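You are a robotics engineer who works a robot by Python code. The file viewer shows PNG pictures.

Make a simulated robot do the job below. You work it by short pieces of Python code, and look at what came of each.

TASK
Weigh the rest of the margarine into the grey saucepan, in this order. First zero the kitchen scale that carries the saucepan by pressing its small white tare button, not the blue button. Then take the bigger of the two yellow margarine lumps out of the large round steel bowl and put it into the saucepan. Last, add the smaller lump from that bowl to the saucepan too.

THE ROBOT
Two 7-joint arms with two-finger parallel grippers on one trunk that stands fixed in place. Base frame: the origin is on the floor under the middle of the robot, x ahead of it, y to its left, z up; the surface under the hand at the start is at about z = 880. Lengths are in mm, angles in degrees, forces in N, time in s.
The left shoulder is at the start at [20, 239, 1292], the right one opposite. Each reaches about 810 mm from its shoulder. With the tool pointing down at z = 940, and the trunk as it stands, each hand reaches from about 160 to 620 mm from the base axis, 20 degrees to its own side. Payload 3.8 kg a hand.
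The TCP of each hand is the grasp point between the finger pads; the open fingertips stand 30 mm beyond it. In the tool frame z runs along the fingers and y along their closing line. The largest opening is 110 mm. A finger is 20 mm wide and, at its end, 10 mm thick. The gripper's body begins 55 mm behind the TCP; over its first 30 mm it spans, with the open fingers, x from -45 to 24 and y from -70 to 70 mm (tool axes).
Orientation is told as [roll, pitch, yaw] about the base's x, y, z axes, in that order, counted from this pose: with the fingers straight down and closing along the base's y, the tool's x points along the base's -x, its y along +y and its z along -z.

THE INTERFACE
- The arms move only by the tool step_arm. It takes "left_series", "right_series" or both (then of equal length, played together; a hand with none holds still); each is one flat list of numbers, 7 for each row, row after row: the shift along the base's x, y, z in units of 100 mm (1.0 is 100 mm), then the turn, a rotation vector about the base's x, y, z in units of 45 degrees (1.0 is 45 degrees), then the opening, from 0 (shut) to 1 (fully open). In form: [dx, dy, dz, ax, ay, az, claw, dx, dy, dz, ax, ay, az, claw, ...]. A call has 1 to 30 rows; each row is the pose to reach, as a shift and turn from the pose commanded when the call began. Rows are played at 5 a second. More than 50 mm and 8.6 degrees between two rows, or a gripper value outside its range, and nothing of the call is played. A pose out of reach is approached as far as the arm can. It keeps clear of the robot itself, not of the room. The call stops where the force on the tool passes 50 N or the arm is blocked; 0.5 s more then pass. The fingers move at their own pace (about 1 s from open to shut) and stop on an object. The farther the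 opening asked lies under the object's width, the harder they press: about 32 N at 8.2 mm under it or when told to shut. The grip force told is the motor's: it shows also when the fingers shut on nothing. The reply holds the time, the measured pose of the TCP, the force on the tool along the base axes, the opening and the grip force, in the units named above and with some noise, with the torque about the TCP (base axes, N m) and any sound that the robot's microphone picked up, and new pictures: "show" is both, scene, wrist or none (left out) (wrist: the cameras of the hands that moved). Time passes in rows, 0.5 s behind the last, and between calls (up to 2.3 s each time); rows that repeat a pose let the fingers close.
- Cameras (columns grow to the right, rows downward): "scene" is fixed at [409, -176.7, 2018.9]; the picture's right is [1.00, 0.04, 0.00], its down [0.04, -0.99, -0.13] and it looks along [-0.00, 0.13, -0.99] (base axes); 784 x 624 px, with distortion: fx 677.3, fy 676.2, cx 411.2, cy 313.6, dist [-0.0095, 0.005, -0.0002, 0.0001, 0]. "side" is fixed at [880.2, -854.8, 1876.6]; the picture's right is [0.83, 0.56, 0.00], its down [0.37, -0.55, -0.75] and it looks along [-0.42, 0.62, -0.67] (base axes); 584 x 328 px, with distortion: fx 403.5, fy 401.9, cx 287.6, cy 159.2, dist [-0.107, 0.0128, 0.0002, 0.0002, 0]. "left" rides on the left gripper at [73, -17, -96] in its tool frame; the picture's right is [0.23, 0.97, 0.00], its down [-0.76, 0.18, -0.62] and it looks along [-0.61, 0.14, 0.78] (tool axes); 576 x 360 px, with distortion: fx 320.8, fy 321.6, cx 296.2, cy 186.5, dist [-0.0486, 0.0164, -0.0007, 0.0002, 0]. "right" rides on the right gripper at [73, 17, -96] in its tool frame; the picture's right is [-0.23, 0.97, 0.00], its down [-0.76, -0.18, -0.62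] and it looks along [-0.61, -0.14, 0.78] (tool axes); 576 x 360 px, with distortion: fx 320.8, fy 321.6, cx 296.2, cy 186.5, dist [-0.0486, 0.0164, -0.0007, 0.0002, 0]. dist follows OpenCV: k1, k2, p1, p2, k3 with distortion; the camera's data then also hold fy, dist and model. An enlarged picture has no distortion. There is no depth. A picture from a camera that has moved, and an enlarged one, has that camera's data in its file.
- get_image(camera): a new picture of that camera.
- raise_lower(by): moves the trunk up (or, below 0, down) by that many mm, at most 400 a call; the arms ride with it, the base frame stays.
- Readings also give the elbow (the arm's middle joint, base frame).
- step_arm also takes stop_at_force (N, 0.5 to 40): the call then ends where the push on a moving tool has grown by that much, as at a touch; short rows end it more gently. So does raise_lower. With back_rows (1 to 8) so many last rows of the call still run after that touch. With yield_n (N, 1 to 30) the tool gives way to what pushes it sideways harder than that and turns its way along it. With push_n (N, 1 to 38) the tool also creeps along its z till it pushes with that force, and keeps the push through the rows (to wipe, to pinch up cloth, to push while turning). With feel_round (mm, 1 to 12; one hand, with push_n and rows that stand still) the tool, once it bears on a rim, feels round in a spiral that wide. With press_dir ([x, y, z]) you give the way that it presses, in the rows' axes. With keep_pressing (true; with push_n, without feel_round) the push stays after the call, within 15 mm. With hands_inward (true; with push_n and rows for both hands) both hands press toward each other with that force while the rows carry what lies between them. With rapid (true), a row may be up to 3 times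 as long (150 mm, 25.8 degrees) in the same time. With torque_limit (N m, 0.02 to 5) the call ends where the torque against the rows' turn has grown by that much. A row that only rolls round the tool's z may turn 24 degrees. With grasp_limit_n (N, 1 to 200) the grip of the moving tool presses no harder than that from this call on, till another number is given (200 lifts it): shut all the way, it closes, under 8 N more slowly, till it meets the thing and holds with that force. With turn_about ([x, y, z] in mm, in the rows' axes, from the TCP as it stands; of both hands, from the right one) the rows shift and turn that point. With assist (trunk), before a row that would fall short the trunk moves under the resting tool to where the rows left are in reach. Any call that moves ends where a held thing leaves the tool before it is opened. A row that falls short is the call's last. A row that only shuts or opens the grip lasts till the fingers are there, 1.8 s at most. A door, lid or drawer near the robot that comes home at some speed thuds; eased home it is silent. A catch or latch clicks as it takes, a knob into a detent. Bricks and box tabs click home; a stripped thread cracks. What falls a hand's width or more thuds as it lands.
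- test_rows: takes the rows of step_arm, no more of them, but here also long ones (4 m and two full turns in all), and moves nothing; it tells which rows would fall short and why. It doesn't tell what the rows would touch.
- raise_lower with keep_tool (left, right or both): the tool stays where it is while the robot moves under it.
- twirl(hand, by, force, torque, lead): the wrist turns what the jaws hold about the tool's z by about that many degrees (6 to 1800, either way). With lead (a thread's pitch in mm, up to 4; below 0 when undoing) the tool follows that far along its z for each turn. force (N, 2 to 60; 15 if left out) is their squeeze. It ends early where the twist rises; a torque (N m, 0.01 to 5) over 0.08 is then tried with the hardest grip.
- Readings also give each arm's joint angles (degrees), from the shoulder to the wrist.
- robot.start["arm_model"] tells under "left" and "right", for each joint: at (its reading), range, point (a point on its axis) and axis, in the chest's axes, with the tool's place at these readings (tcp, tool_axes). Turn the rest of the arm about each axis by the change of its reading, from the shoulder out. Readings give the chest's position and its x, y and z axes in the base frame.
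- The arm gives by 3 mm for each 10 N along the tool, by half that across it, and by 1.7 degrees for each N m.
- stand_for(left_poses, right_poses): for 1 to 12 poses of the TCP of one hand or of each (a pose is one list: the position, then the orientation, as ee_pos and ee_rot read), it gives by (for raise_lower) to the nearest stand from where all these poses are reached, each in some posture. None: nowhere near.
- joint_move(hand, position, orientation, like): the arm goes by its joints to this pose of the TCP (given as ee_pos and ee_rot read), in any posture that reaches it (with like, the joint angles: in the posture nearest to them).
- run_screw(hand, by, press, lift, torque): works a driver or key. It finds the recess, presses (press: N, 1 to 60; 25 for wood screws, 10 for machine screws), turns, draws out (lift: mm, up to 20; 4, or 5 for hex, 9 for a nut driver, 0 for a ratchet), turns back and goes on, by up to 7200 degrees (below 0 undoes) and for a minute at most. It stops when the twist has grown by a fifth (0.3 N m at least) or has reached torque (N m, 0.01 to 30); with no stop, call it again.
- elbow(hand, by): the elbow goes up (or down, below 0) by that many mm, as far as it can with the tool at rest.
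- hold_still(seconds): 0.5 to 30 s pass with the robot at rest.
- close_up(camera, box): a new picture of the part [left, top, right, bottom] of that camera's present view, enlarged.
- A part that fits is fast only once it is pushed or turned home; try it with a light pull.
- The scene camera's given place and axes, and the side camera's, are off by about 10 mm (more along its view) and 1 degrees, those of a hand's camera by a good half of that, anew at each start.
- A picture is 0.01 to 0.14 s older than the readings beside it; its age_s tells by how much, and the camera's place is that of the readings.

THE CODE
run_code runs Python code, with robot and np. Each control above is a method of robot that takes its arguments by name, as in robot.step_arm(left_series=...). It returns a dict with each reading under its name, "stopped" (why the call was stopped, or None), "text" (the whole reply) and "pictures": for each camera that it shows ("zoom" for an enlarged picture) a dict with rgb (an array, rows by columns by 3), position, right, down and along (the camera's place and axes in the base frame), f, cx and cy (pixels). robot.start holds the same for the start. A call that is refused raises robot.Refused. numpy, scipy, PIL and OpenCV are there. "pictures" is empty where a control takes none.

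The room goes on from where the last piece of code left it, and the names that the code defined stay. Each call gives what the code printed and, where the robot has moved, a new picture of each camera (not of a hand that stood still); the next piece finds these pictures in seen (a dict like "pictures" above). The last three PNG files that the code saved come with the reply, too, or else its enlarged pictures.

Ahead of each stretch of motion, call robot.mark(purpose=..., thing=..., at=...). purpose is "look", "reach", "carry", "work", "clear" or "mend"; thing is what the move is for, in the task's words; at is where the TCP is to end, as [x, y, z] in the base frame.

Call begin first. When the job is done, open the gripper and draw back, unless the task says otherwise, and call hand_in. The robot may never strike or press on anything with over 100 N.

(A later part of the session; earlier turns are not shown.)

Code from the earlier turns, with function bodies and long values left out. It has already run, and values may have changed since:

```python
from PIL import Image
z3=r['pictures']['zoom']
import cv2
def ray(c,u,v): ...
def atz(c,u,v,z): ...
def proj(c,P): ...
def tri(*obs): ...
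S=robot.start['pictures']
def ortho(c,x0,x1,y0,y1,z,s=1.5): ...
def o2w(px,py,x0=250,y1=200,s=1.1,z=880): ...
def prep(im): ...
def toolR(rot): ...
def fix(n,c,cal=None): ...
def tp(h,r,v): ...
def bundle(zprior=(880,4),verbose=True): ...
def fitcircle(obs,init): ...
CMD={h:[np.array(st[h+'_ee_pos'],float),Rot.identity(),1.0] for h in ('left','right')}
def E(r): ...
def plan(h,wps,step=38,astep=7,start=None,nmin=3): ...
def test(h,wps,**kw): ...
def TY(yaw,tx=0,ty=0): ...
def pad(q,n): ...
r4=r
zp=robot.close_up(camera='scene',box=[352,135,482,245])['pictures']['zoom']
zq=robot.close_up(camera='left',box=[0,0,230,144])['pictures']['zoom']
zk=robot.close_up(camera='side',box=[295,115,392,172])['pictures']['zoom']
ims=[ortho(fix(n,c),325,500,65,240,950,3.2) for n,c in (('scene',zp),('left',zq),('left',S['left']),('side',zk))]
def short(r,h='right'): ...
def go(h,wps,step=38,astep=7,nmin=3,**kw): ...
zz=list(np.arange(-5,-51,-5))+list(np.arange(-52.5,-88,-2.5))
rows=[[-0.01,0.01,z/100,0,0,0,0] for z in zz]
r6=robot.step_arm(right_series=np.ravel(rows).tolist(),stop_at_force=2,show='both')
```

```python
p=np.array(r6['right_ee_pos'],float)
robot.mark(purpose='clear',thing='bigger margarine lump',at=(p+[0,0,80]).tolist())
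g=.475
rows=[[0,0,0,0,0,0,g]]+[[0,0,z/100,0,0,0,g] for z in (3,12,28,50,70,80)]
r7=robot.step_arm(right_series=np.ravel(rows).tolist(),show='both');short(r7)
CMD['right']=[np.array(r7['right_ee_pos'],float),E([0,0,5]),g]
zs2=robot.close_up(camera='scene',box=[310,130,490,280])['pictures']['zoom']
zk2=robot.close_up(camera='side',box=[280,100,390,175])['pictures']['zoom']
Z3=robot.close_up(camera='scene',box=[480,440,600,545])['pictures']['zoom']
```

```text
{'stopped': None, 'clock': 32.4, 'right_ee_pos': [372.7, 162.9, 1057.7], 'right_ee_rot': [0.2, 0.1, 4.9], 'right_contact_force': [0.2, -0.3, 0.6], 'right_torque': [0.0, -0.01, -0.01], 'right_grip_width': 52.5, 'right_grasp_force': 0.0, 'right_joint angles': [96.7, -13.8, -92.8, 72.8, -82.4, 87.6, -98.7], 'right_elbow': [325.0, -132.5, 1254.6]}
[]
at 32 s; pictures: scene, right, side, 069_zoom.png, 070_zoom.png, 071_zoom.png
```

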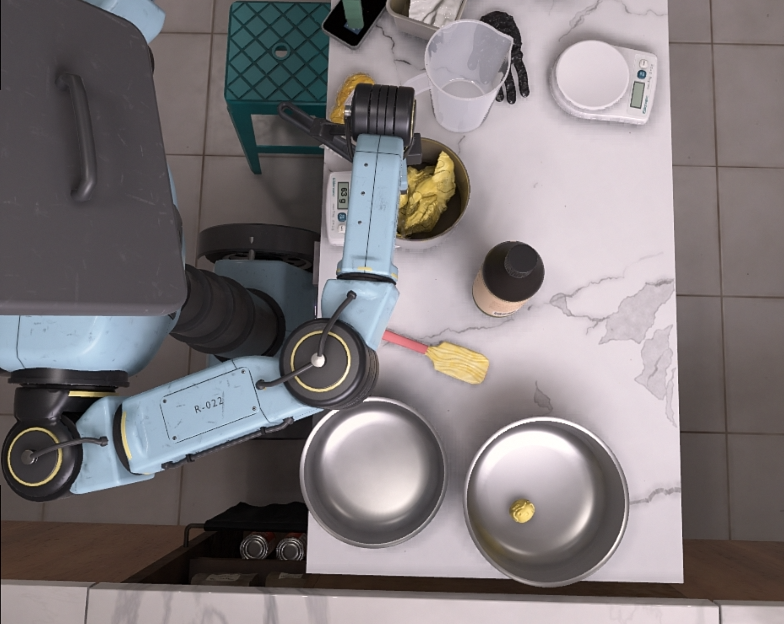

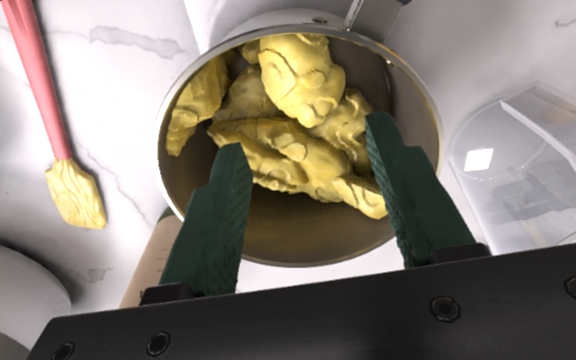

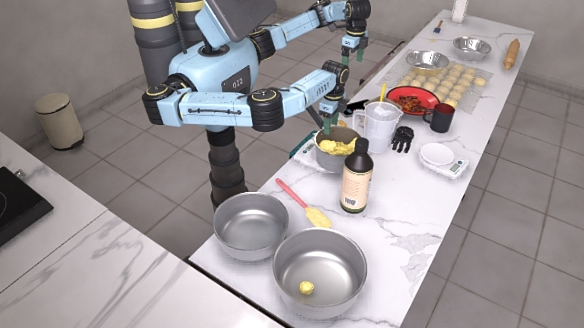

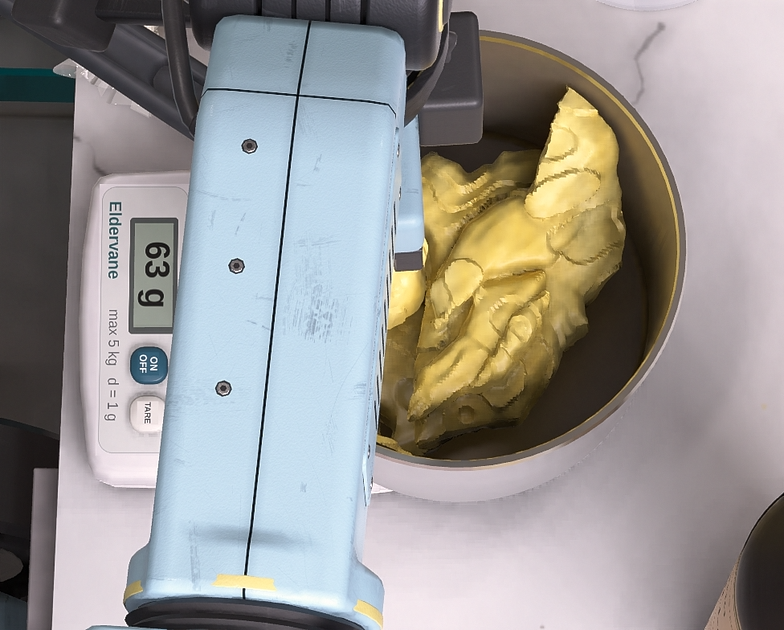

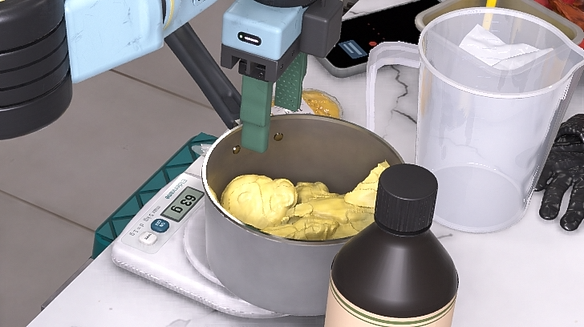

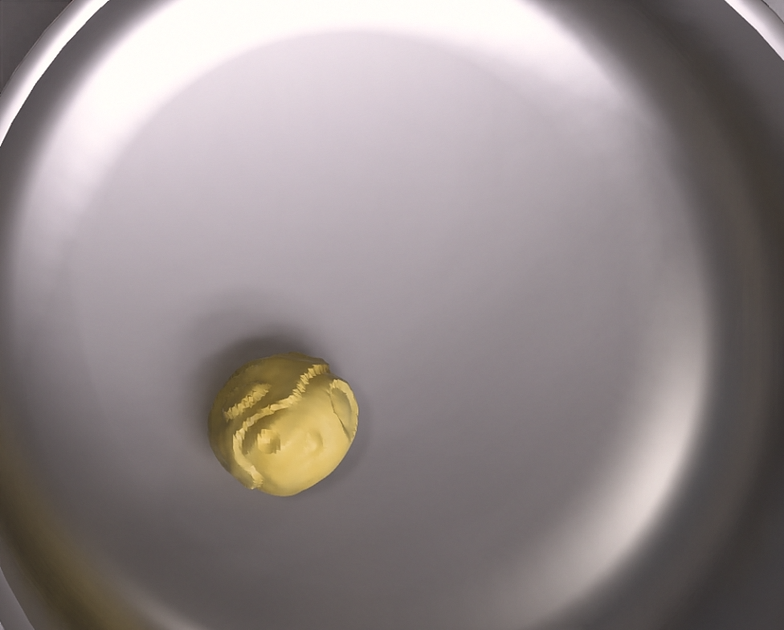

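```python
R7=seen['right']; zr7=robot.close_up(camera='right',box=[150,20,450,270])['pictures']['zoom']
gp=[592.5,-338.5,915]
robot.mark(purpose='reach',thing='smaller margarine lump',at=gp)
r8=go('right',[([378,40,1078],[0,0,-10],.5),([430,-130,1082],[0,0,-45],.52),([560,-305,1065],[0,0,-90],.52),([592.5,-338,1000],[0,0,-100],.52),(gp,[0,0,-100],.52)],step=38,astep=8,show='both')
zj2=robot.close_up(camera='side',box=[260,220,380,325])['pictures']['zoom']
zp2=robot.close_up(camera='scene',box=[322,130,482,255])['pictures']['zoom']
```

```text
23 rows
{'stopped': None, 'clock': 37.3, 'right_ee_pos': [593.4, -339.3, 917.0], 'right_ee_rot': [-0.2, 0.0, -100.0], 'right_contact_force': [-0.2, -0.7, -0.4], 'right_torque': [-0.01, 0.0, 0.01], 'right_grip_width': 55.3, 'right_grasp_force': 0.0, 'right_joint angles': [82.7, 31.4, -100.7, 46.0, -84.3, 75.3, -65.6], 'right_elbow': [309.3, -382.9, 1178.8]}
[]
at 37 s; pictures: scene, right, side, 073_zoom.png, 076_zoom.png, 077_zoom.png
```

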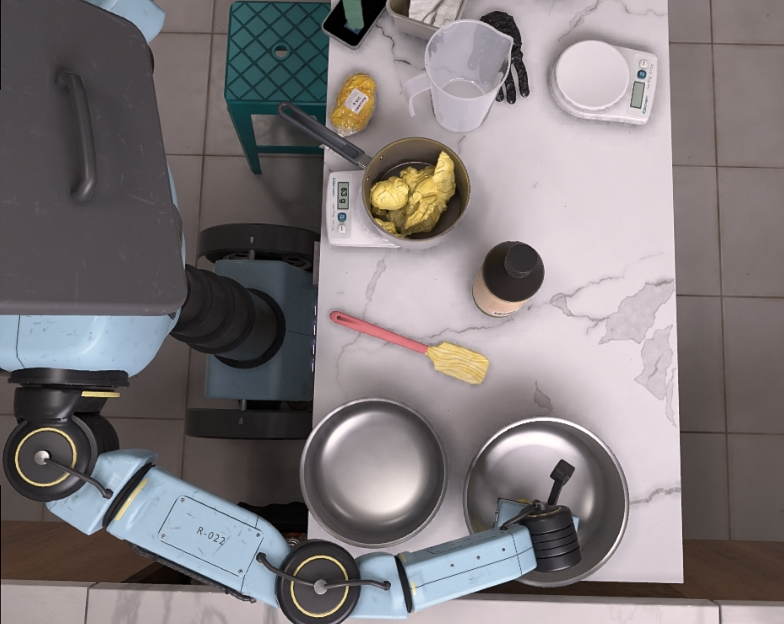

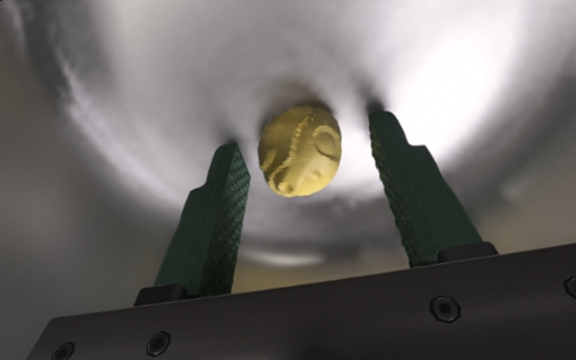

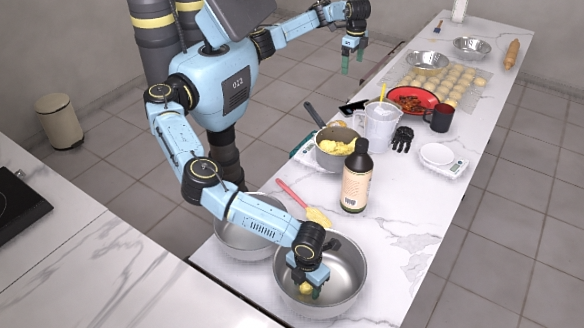

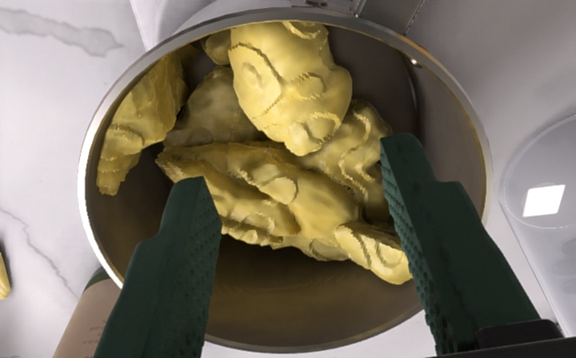

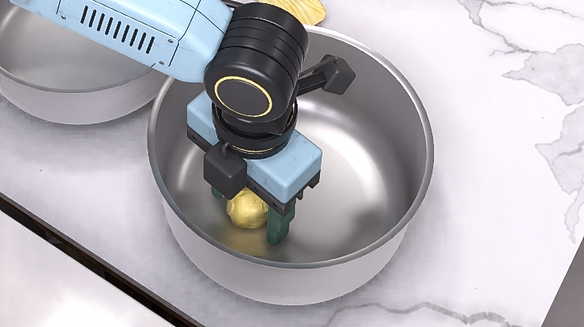

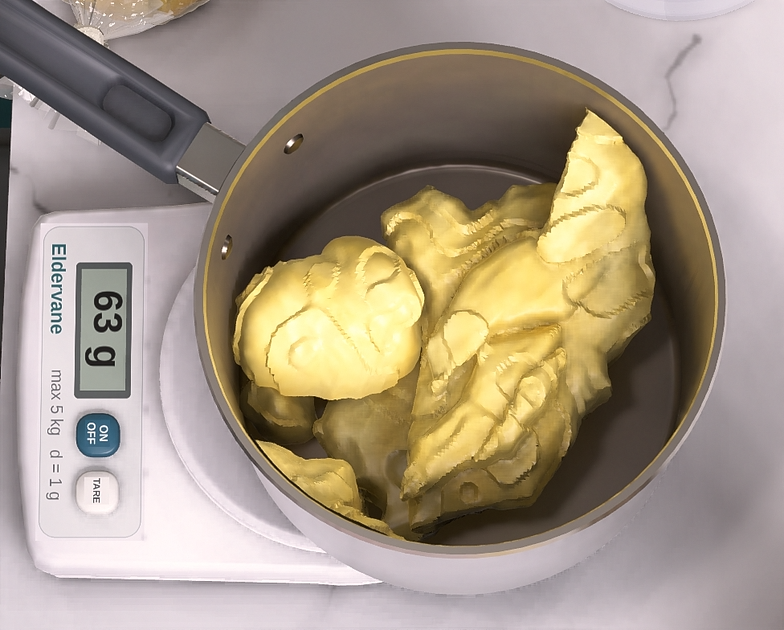

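```python
r9=robot.step_arm(right_series=[0,0,-.02,0,0,0,.5, 0,0,-.02,0,0,0,0],grasp_limit_n=8,show='both');short(r9)
CMD['right']=[np.array(r9['right_ee_pos'],float),E([0,0,-100]),0]
A,B=fix('scene',zp2),fix('right',zr7)
for n,a,b in [('disc',(465,330),(286,189)),('peakbase',(541,250),(336,230)),('peak',(588,110),(412,270)),('saddle',(470,238),(345,162)),('bigfront',(395,275),(322,130)),('crease',(560,325),(300,232))]:
    print(n,tri((A,*a),(B,*b)))
```

```text
{'stopped': None, 'clock': 39.7, 'right_ee_pos': [592.8, -339.0, 915.8], 'right_ee_rot': [-0.2, 0.0, -100.0], 'right_contact_force': [-0.1, -0.6, -0.4], 'right_torque': [-0.01, 0.01, -0.03], 'right_grip_width': 30.4, 'right_grasp_force': 5.1, 'right_joint angles': [82.5, 31.4, -100.7, 45.9, -84.3, 75.2, -65.6], 'right_elbow': [307.1, -382.6, 1181.4]}
[]
disc (array([413.3, 153.5, 970.6]), [1.4, 1.4])
peakbase (array([436.2, 176.4, 978.8]), [0.3, 0.3])
peak (array([ 449.1,  211.8, 1000.3]), [3.4, 3.4])
saddle (array([412.9, 186. , 956.5]), [1.8, 1.8])
bigfront (array([390. , 173.7, 962.1]), [1.0, 1.0])
crease (array([443.7, 157. , 966.4]), [1.0, 1.0])
at 40 s; pictures: scene, right, side
```

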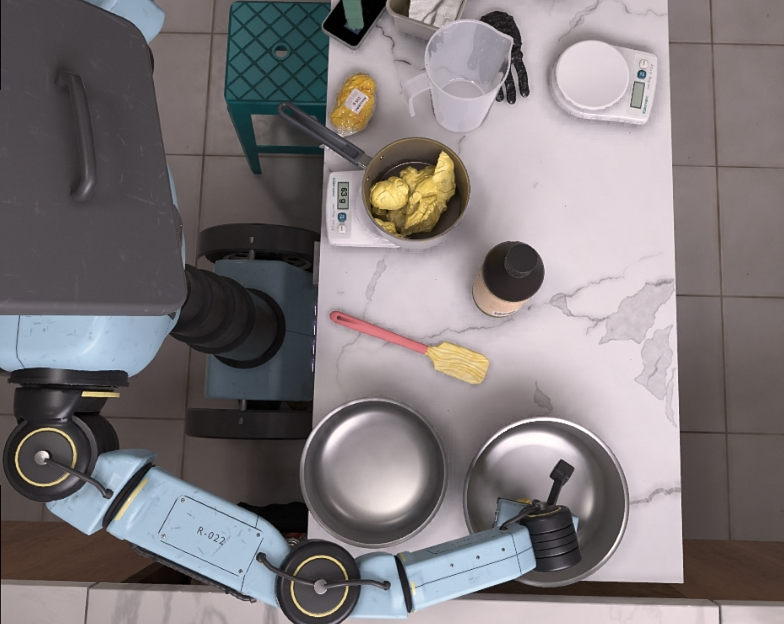

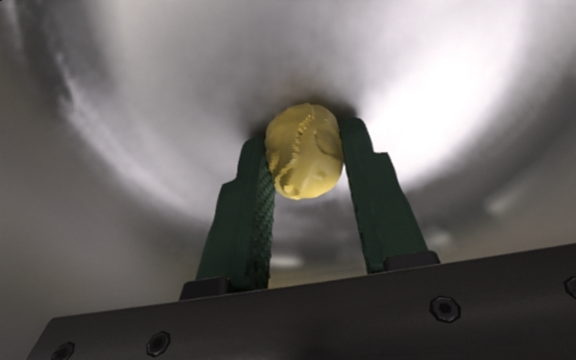

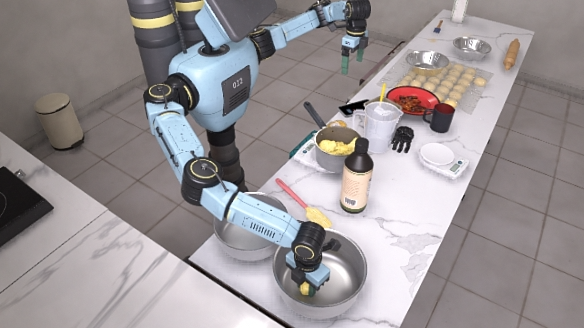

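```python
jc,e=fitcircle([('scene',S['scene'],[(425,62),(465,20),(437,33),(440,92),(467,102)]),('side',z3,[(387,66),(430,39),(450,104),(405,91)])],[480,330,1050,60]);print('jug',jc,e)
hd=tri((fix('scene',S['scene']),406,88),(fix('side',z3),353,76));print('handle',hd)
pl=np.array([413,189,1050.]);Rt=toolR([0,0,12])
cs=[pl+Rt@np.array(v) for v in ([24,70,-55],[-24,70,-55],[-45,25,-55])]
gap=[np.linalg.norm(c[:2]-jc[:2])-jc[3] for c in cs]+[np.linalg.norm(c[:2]-hd[0][:2])-10 for c in cs];print(np.round(gap))
assert min(gap)>12
robot.mark(purpose='carry',thing='smaller margarine lump',at=[413,189,995])
r10=go('right',[([593,-338,1000],[0,0,-99],0),([560,-300,1065],[0,0,-86],0),([435,-125,1085],[0,0,-45],0),([385,35,1085],[0,0,-12],0),([409,172,1072],[0,0,10],0),(pl,[0,0,12],0)],step=36,astep=8,show='both')
zk2=robot.close_up(camera='side',box=[280,100,390,175])['pictures']['zoom']
```

```text
jug [ 485.5  341.  1044.    64.7] 1.7
handle (array([ 392.2,  307.1, 1019.6]), [0.4, 0.4])
[77. 36. 58. 47. 44. 93.]
25 rows
{'stopped': None, 'clock': 45.2, 'right_ee_pos': [412.6, 189.5, 1048.1], 'right_ee_rot': [-0.1, 0.3, 11.9], 'right_contact_force': [-0.3, 0.2, -0.8], 'right_torque': [-0.02, -0.03, 0.0], 'right_grip_width': 23.9, 'right_grasp_force': 4.7, 'right_joint angles': [94.3, -22.1, -93.1, 52.8, -83.8, 89.0, -117.1], 'right_elbow': [309.4, -89.8, 1241.8]}
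[]
at 45 s; pictures: scene, right, side, 083_zoom.png
```

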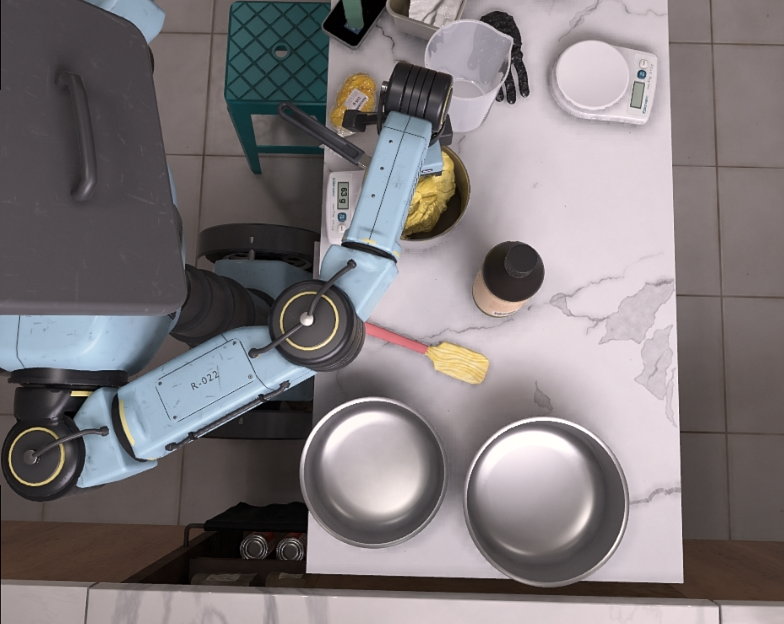

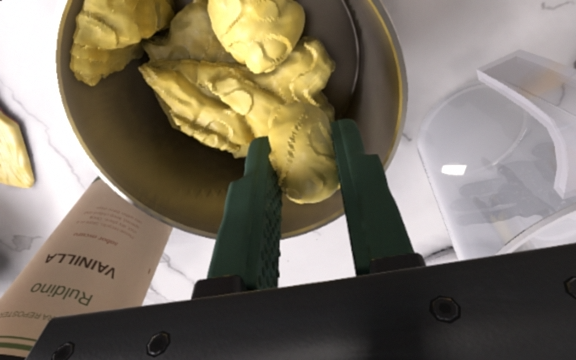

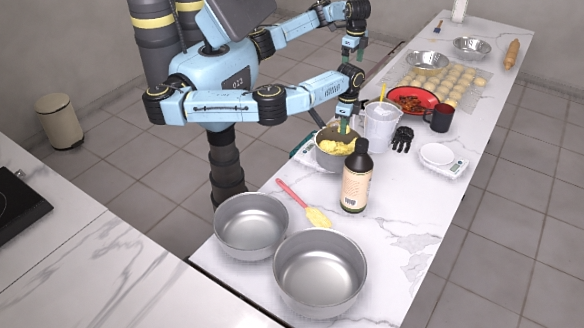

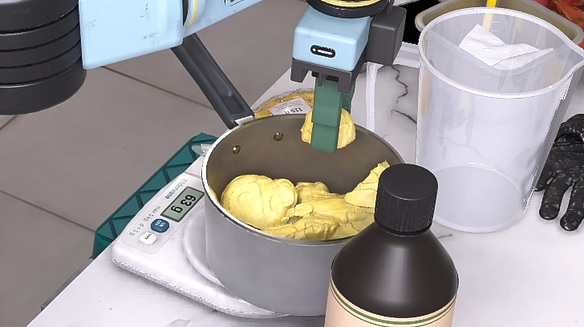

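```python
zz=list(np.arange(-5,-41,-5))+list(np.arange(-43,-68,-3))
rows=[[-0.01,0.01,z/100,0,0,0,0] for z in zz]
t=robot.test_rows(right_series=np.ravel(rows).tolist())['text'];print(t);assert 'every row is in reach' in t
r11=robot.step_arm(right_series=np.ravel(rows).tolist(),stop_at_force=2,grasp_limit_n=3,show='both');short(r11)
zk2=robot.close_up(camera='side',box=[280,100,390,175])['pictures']['zoom']
zq2=robot.close_up(camera='left',box=[0,0,230,144])['pictures']['zoom']
```

```text
every row is in reach
{'stopped': "stopped in row 13 (right hand): the force on the tool changed by as much as was asked; the commanded pose now lies on the row's line, as far along as the tool got", 'clock': 48.3, 'right_ee_pos': [412.3, 189.9, 1000.2], 'right_ee_rot': [-0.1, 0.2, 11.8], 'right_contact_force': [-0.3, 0.6, 1.4], 'right_torque': [-0.03, -0.04, -0.01], 'right_grip_width': 23.9, 'right_grasp_force': 5.0, 'right_joint angles': [89.4, -22.4, -96.7, 52.6, -86.4, 84.8, -116.9], 'right_elbow': [304.9, -87.9, 1213.5]}
["stopped in row 13 (right hand): the force on the tool changed by as much as was asked; the commanded pose now lies on the row's line, as far along as the tool got"]
at 48 s; pictures: scene, right, side, 087_zoom.png, 088_zoom.png
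```

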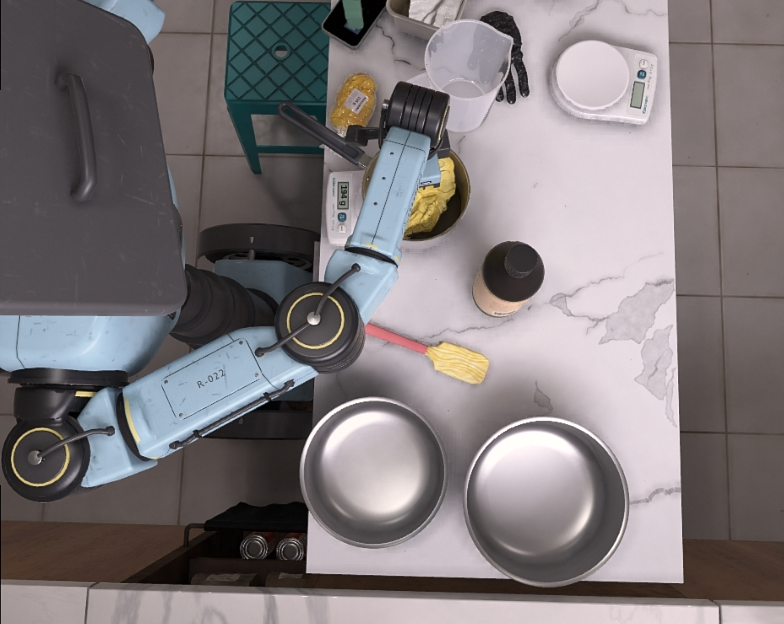

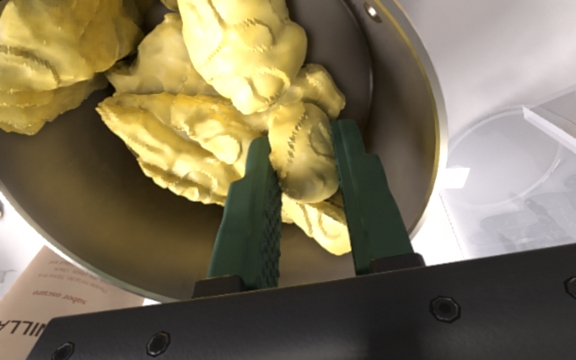

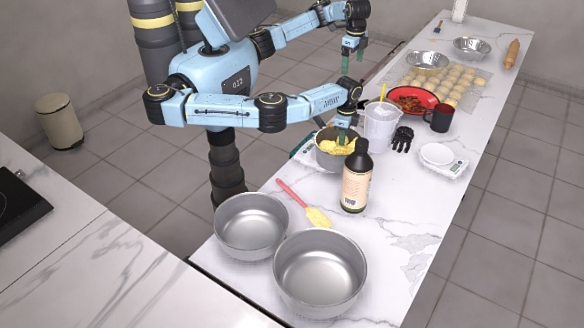

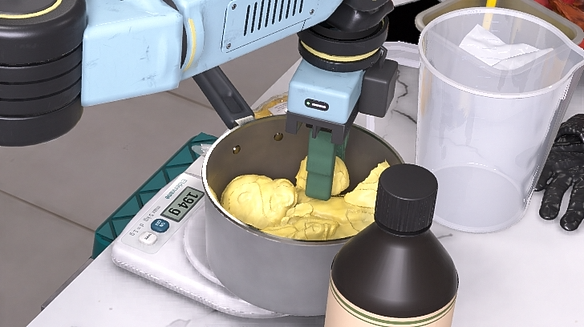

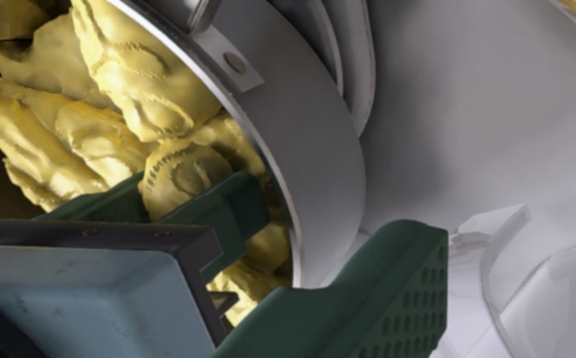

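```python
p=np.array(r11['right_ee_pos'],float)
robot.mark(purpose='clear',thing='smaller margarine lump',at=(p+[0,0,70]).tolist())
g=.37
rows=[[0,0,0,0,0,0,g]]+[[0,0,z/100,0,0,0,g] for z in (3,10,24,44,62,70)]
r12=robot.step_arm(right_series=np.ravel(rows).tolist(),show='both');short(r12)
CMD['right']=[np.array(r12['right_ee_pos'],float),E([0,0,12]),g]
zk2=robot.close_up(camera='side',box=[280,100,390,175])['pictures']['zoom']
zq2=robot.close_up(camera='left',box=[0,0,230,144])['pictures']['zoom']
```

```text
{'stopped': None, 'clock': 50.3, 'right_ee_pos': [411.0, 188.5, 1070.4], 'right_ee_rot': [-0.1, 0.2, 11.9], 'right_contact_force': [-0.3, 0.3, 0.2], 'right_torque': [0.0, 0.01, 0.01], 'right_grip_width': 40.8, 'right_grasp_force': 0.1, 'right_joint angles': [96.5, -22.2, -91.5, 52.6, -82.7, 90.8, -117.1], 'right_elbow': [305.9, -89.7, 1250.6]}
[]
at 50 s; pictures: scene, right, side, 091_zoom.png, 092_zoom.png
```

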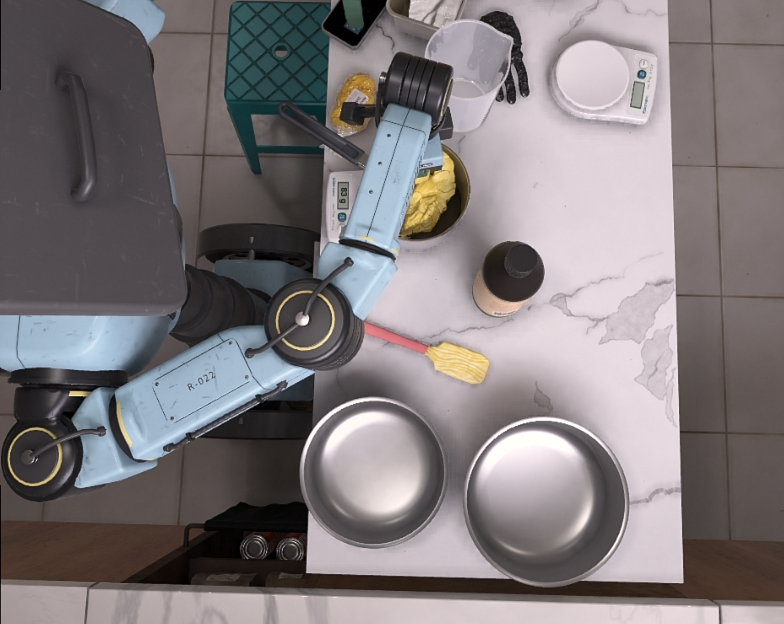

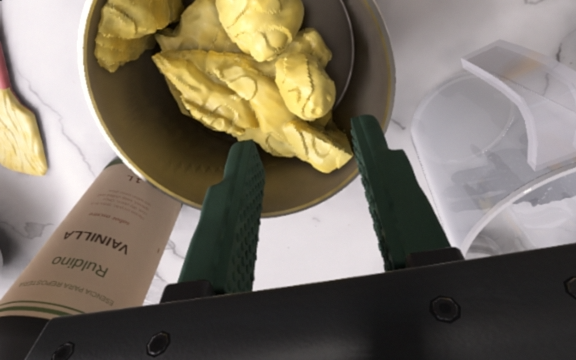

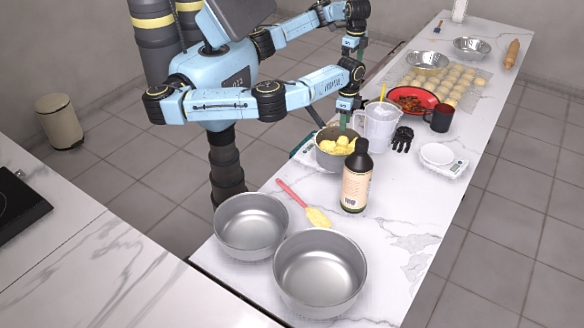

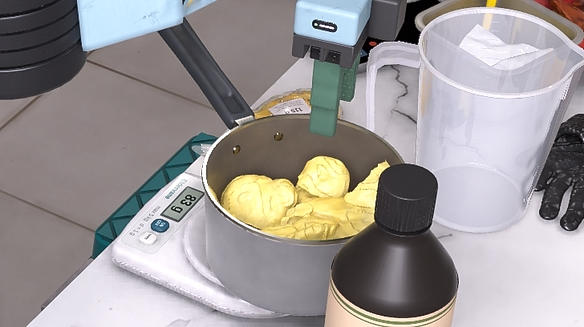

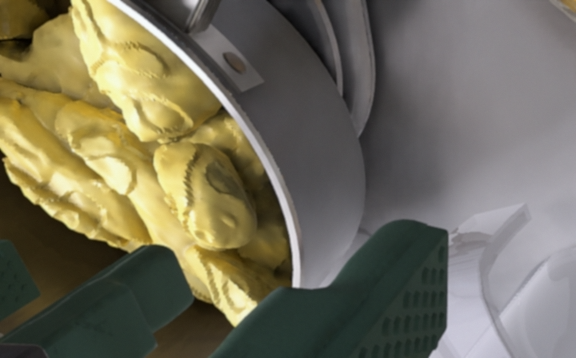

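```python
end=[355,-130,1165]
robot.mark(purpose='clear',thing='grey saucepan',at=end)
r13=go('right',[([375,50,1125],[0,0,0],.7),(end,[0,0,-15],1)],show='both')
zp3=robot.close_up(camera='scene',box=[322,130,482,255])['pictures']['zoom']
zk3=robot.close_up(camera='side',box=[280,100,390,175])['pictures']['zoom']
```

```text
12 rows
{'stopped': None, 'clock': 53.0, 'right_ee_pos': [356.1, -127.7, 1165.5], 'right_ee_rot': [0.2, 0.3, -14.9], 'right_contact_force': [0.8, 0.2, 0.4], 'right_torque': [-0.01, 0.02, 0.02], 'right_grip_width': 109.2, 'right_grasp_force': 0.2, 'right_joint angles': [105.5, 37.7, -82.9, 116.3, -71.2, 98.9, -84.3], 'right_elbow': [282.3, -412.4, 1299.2]}
[]
at 53 s; pictures: scene, right, side, 096_zoom.png, 097_zoom.png
```

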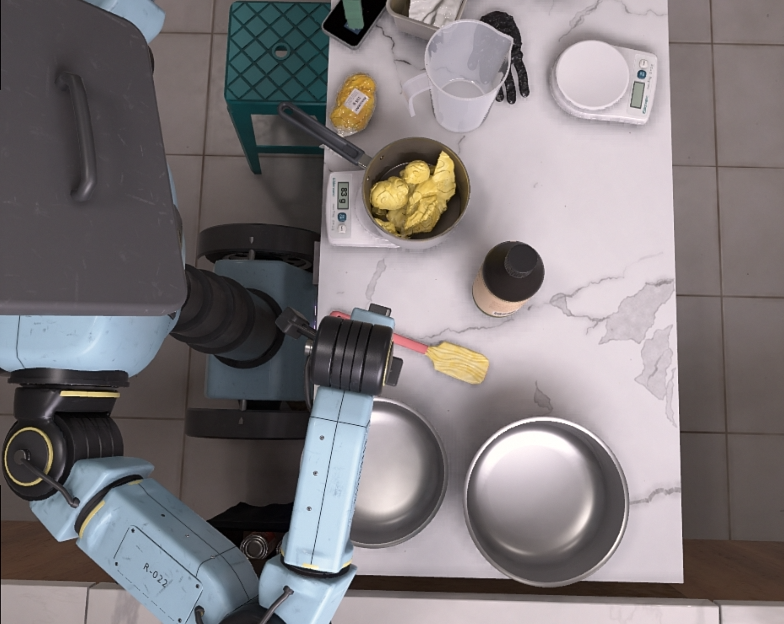

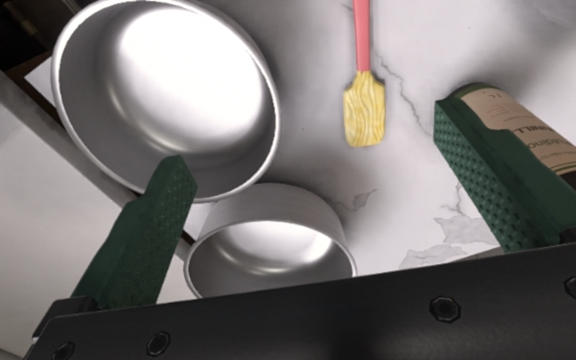

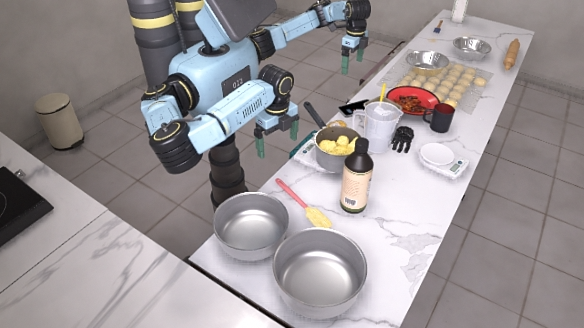

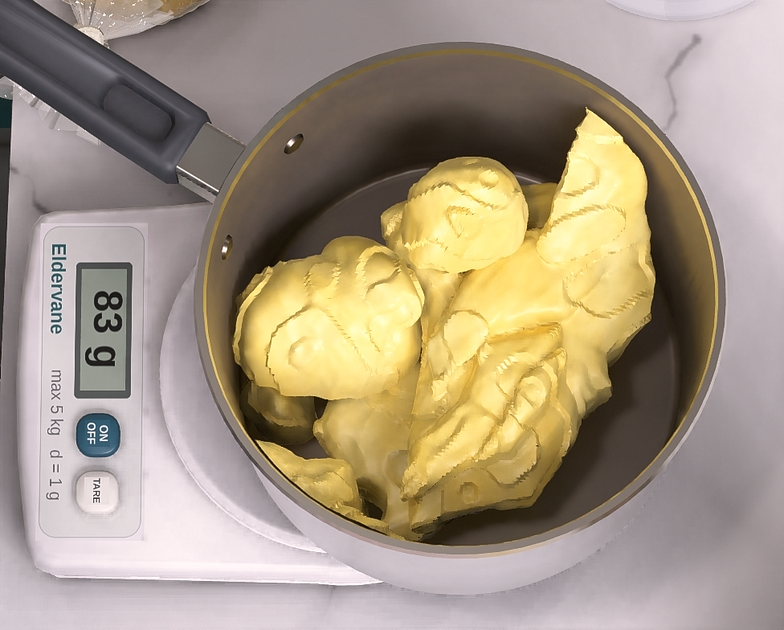

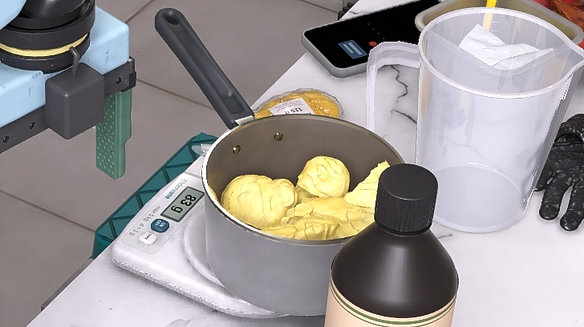

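Request:
hand_in()

```text
Handed in.
```

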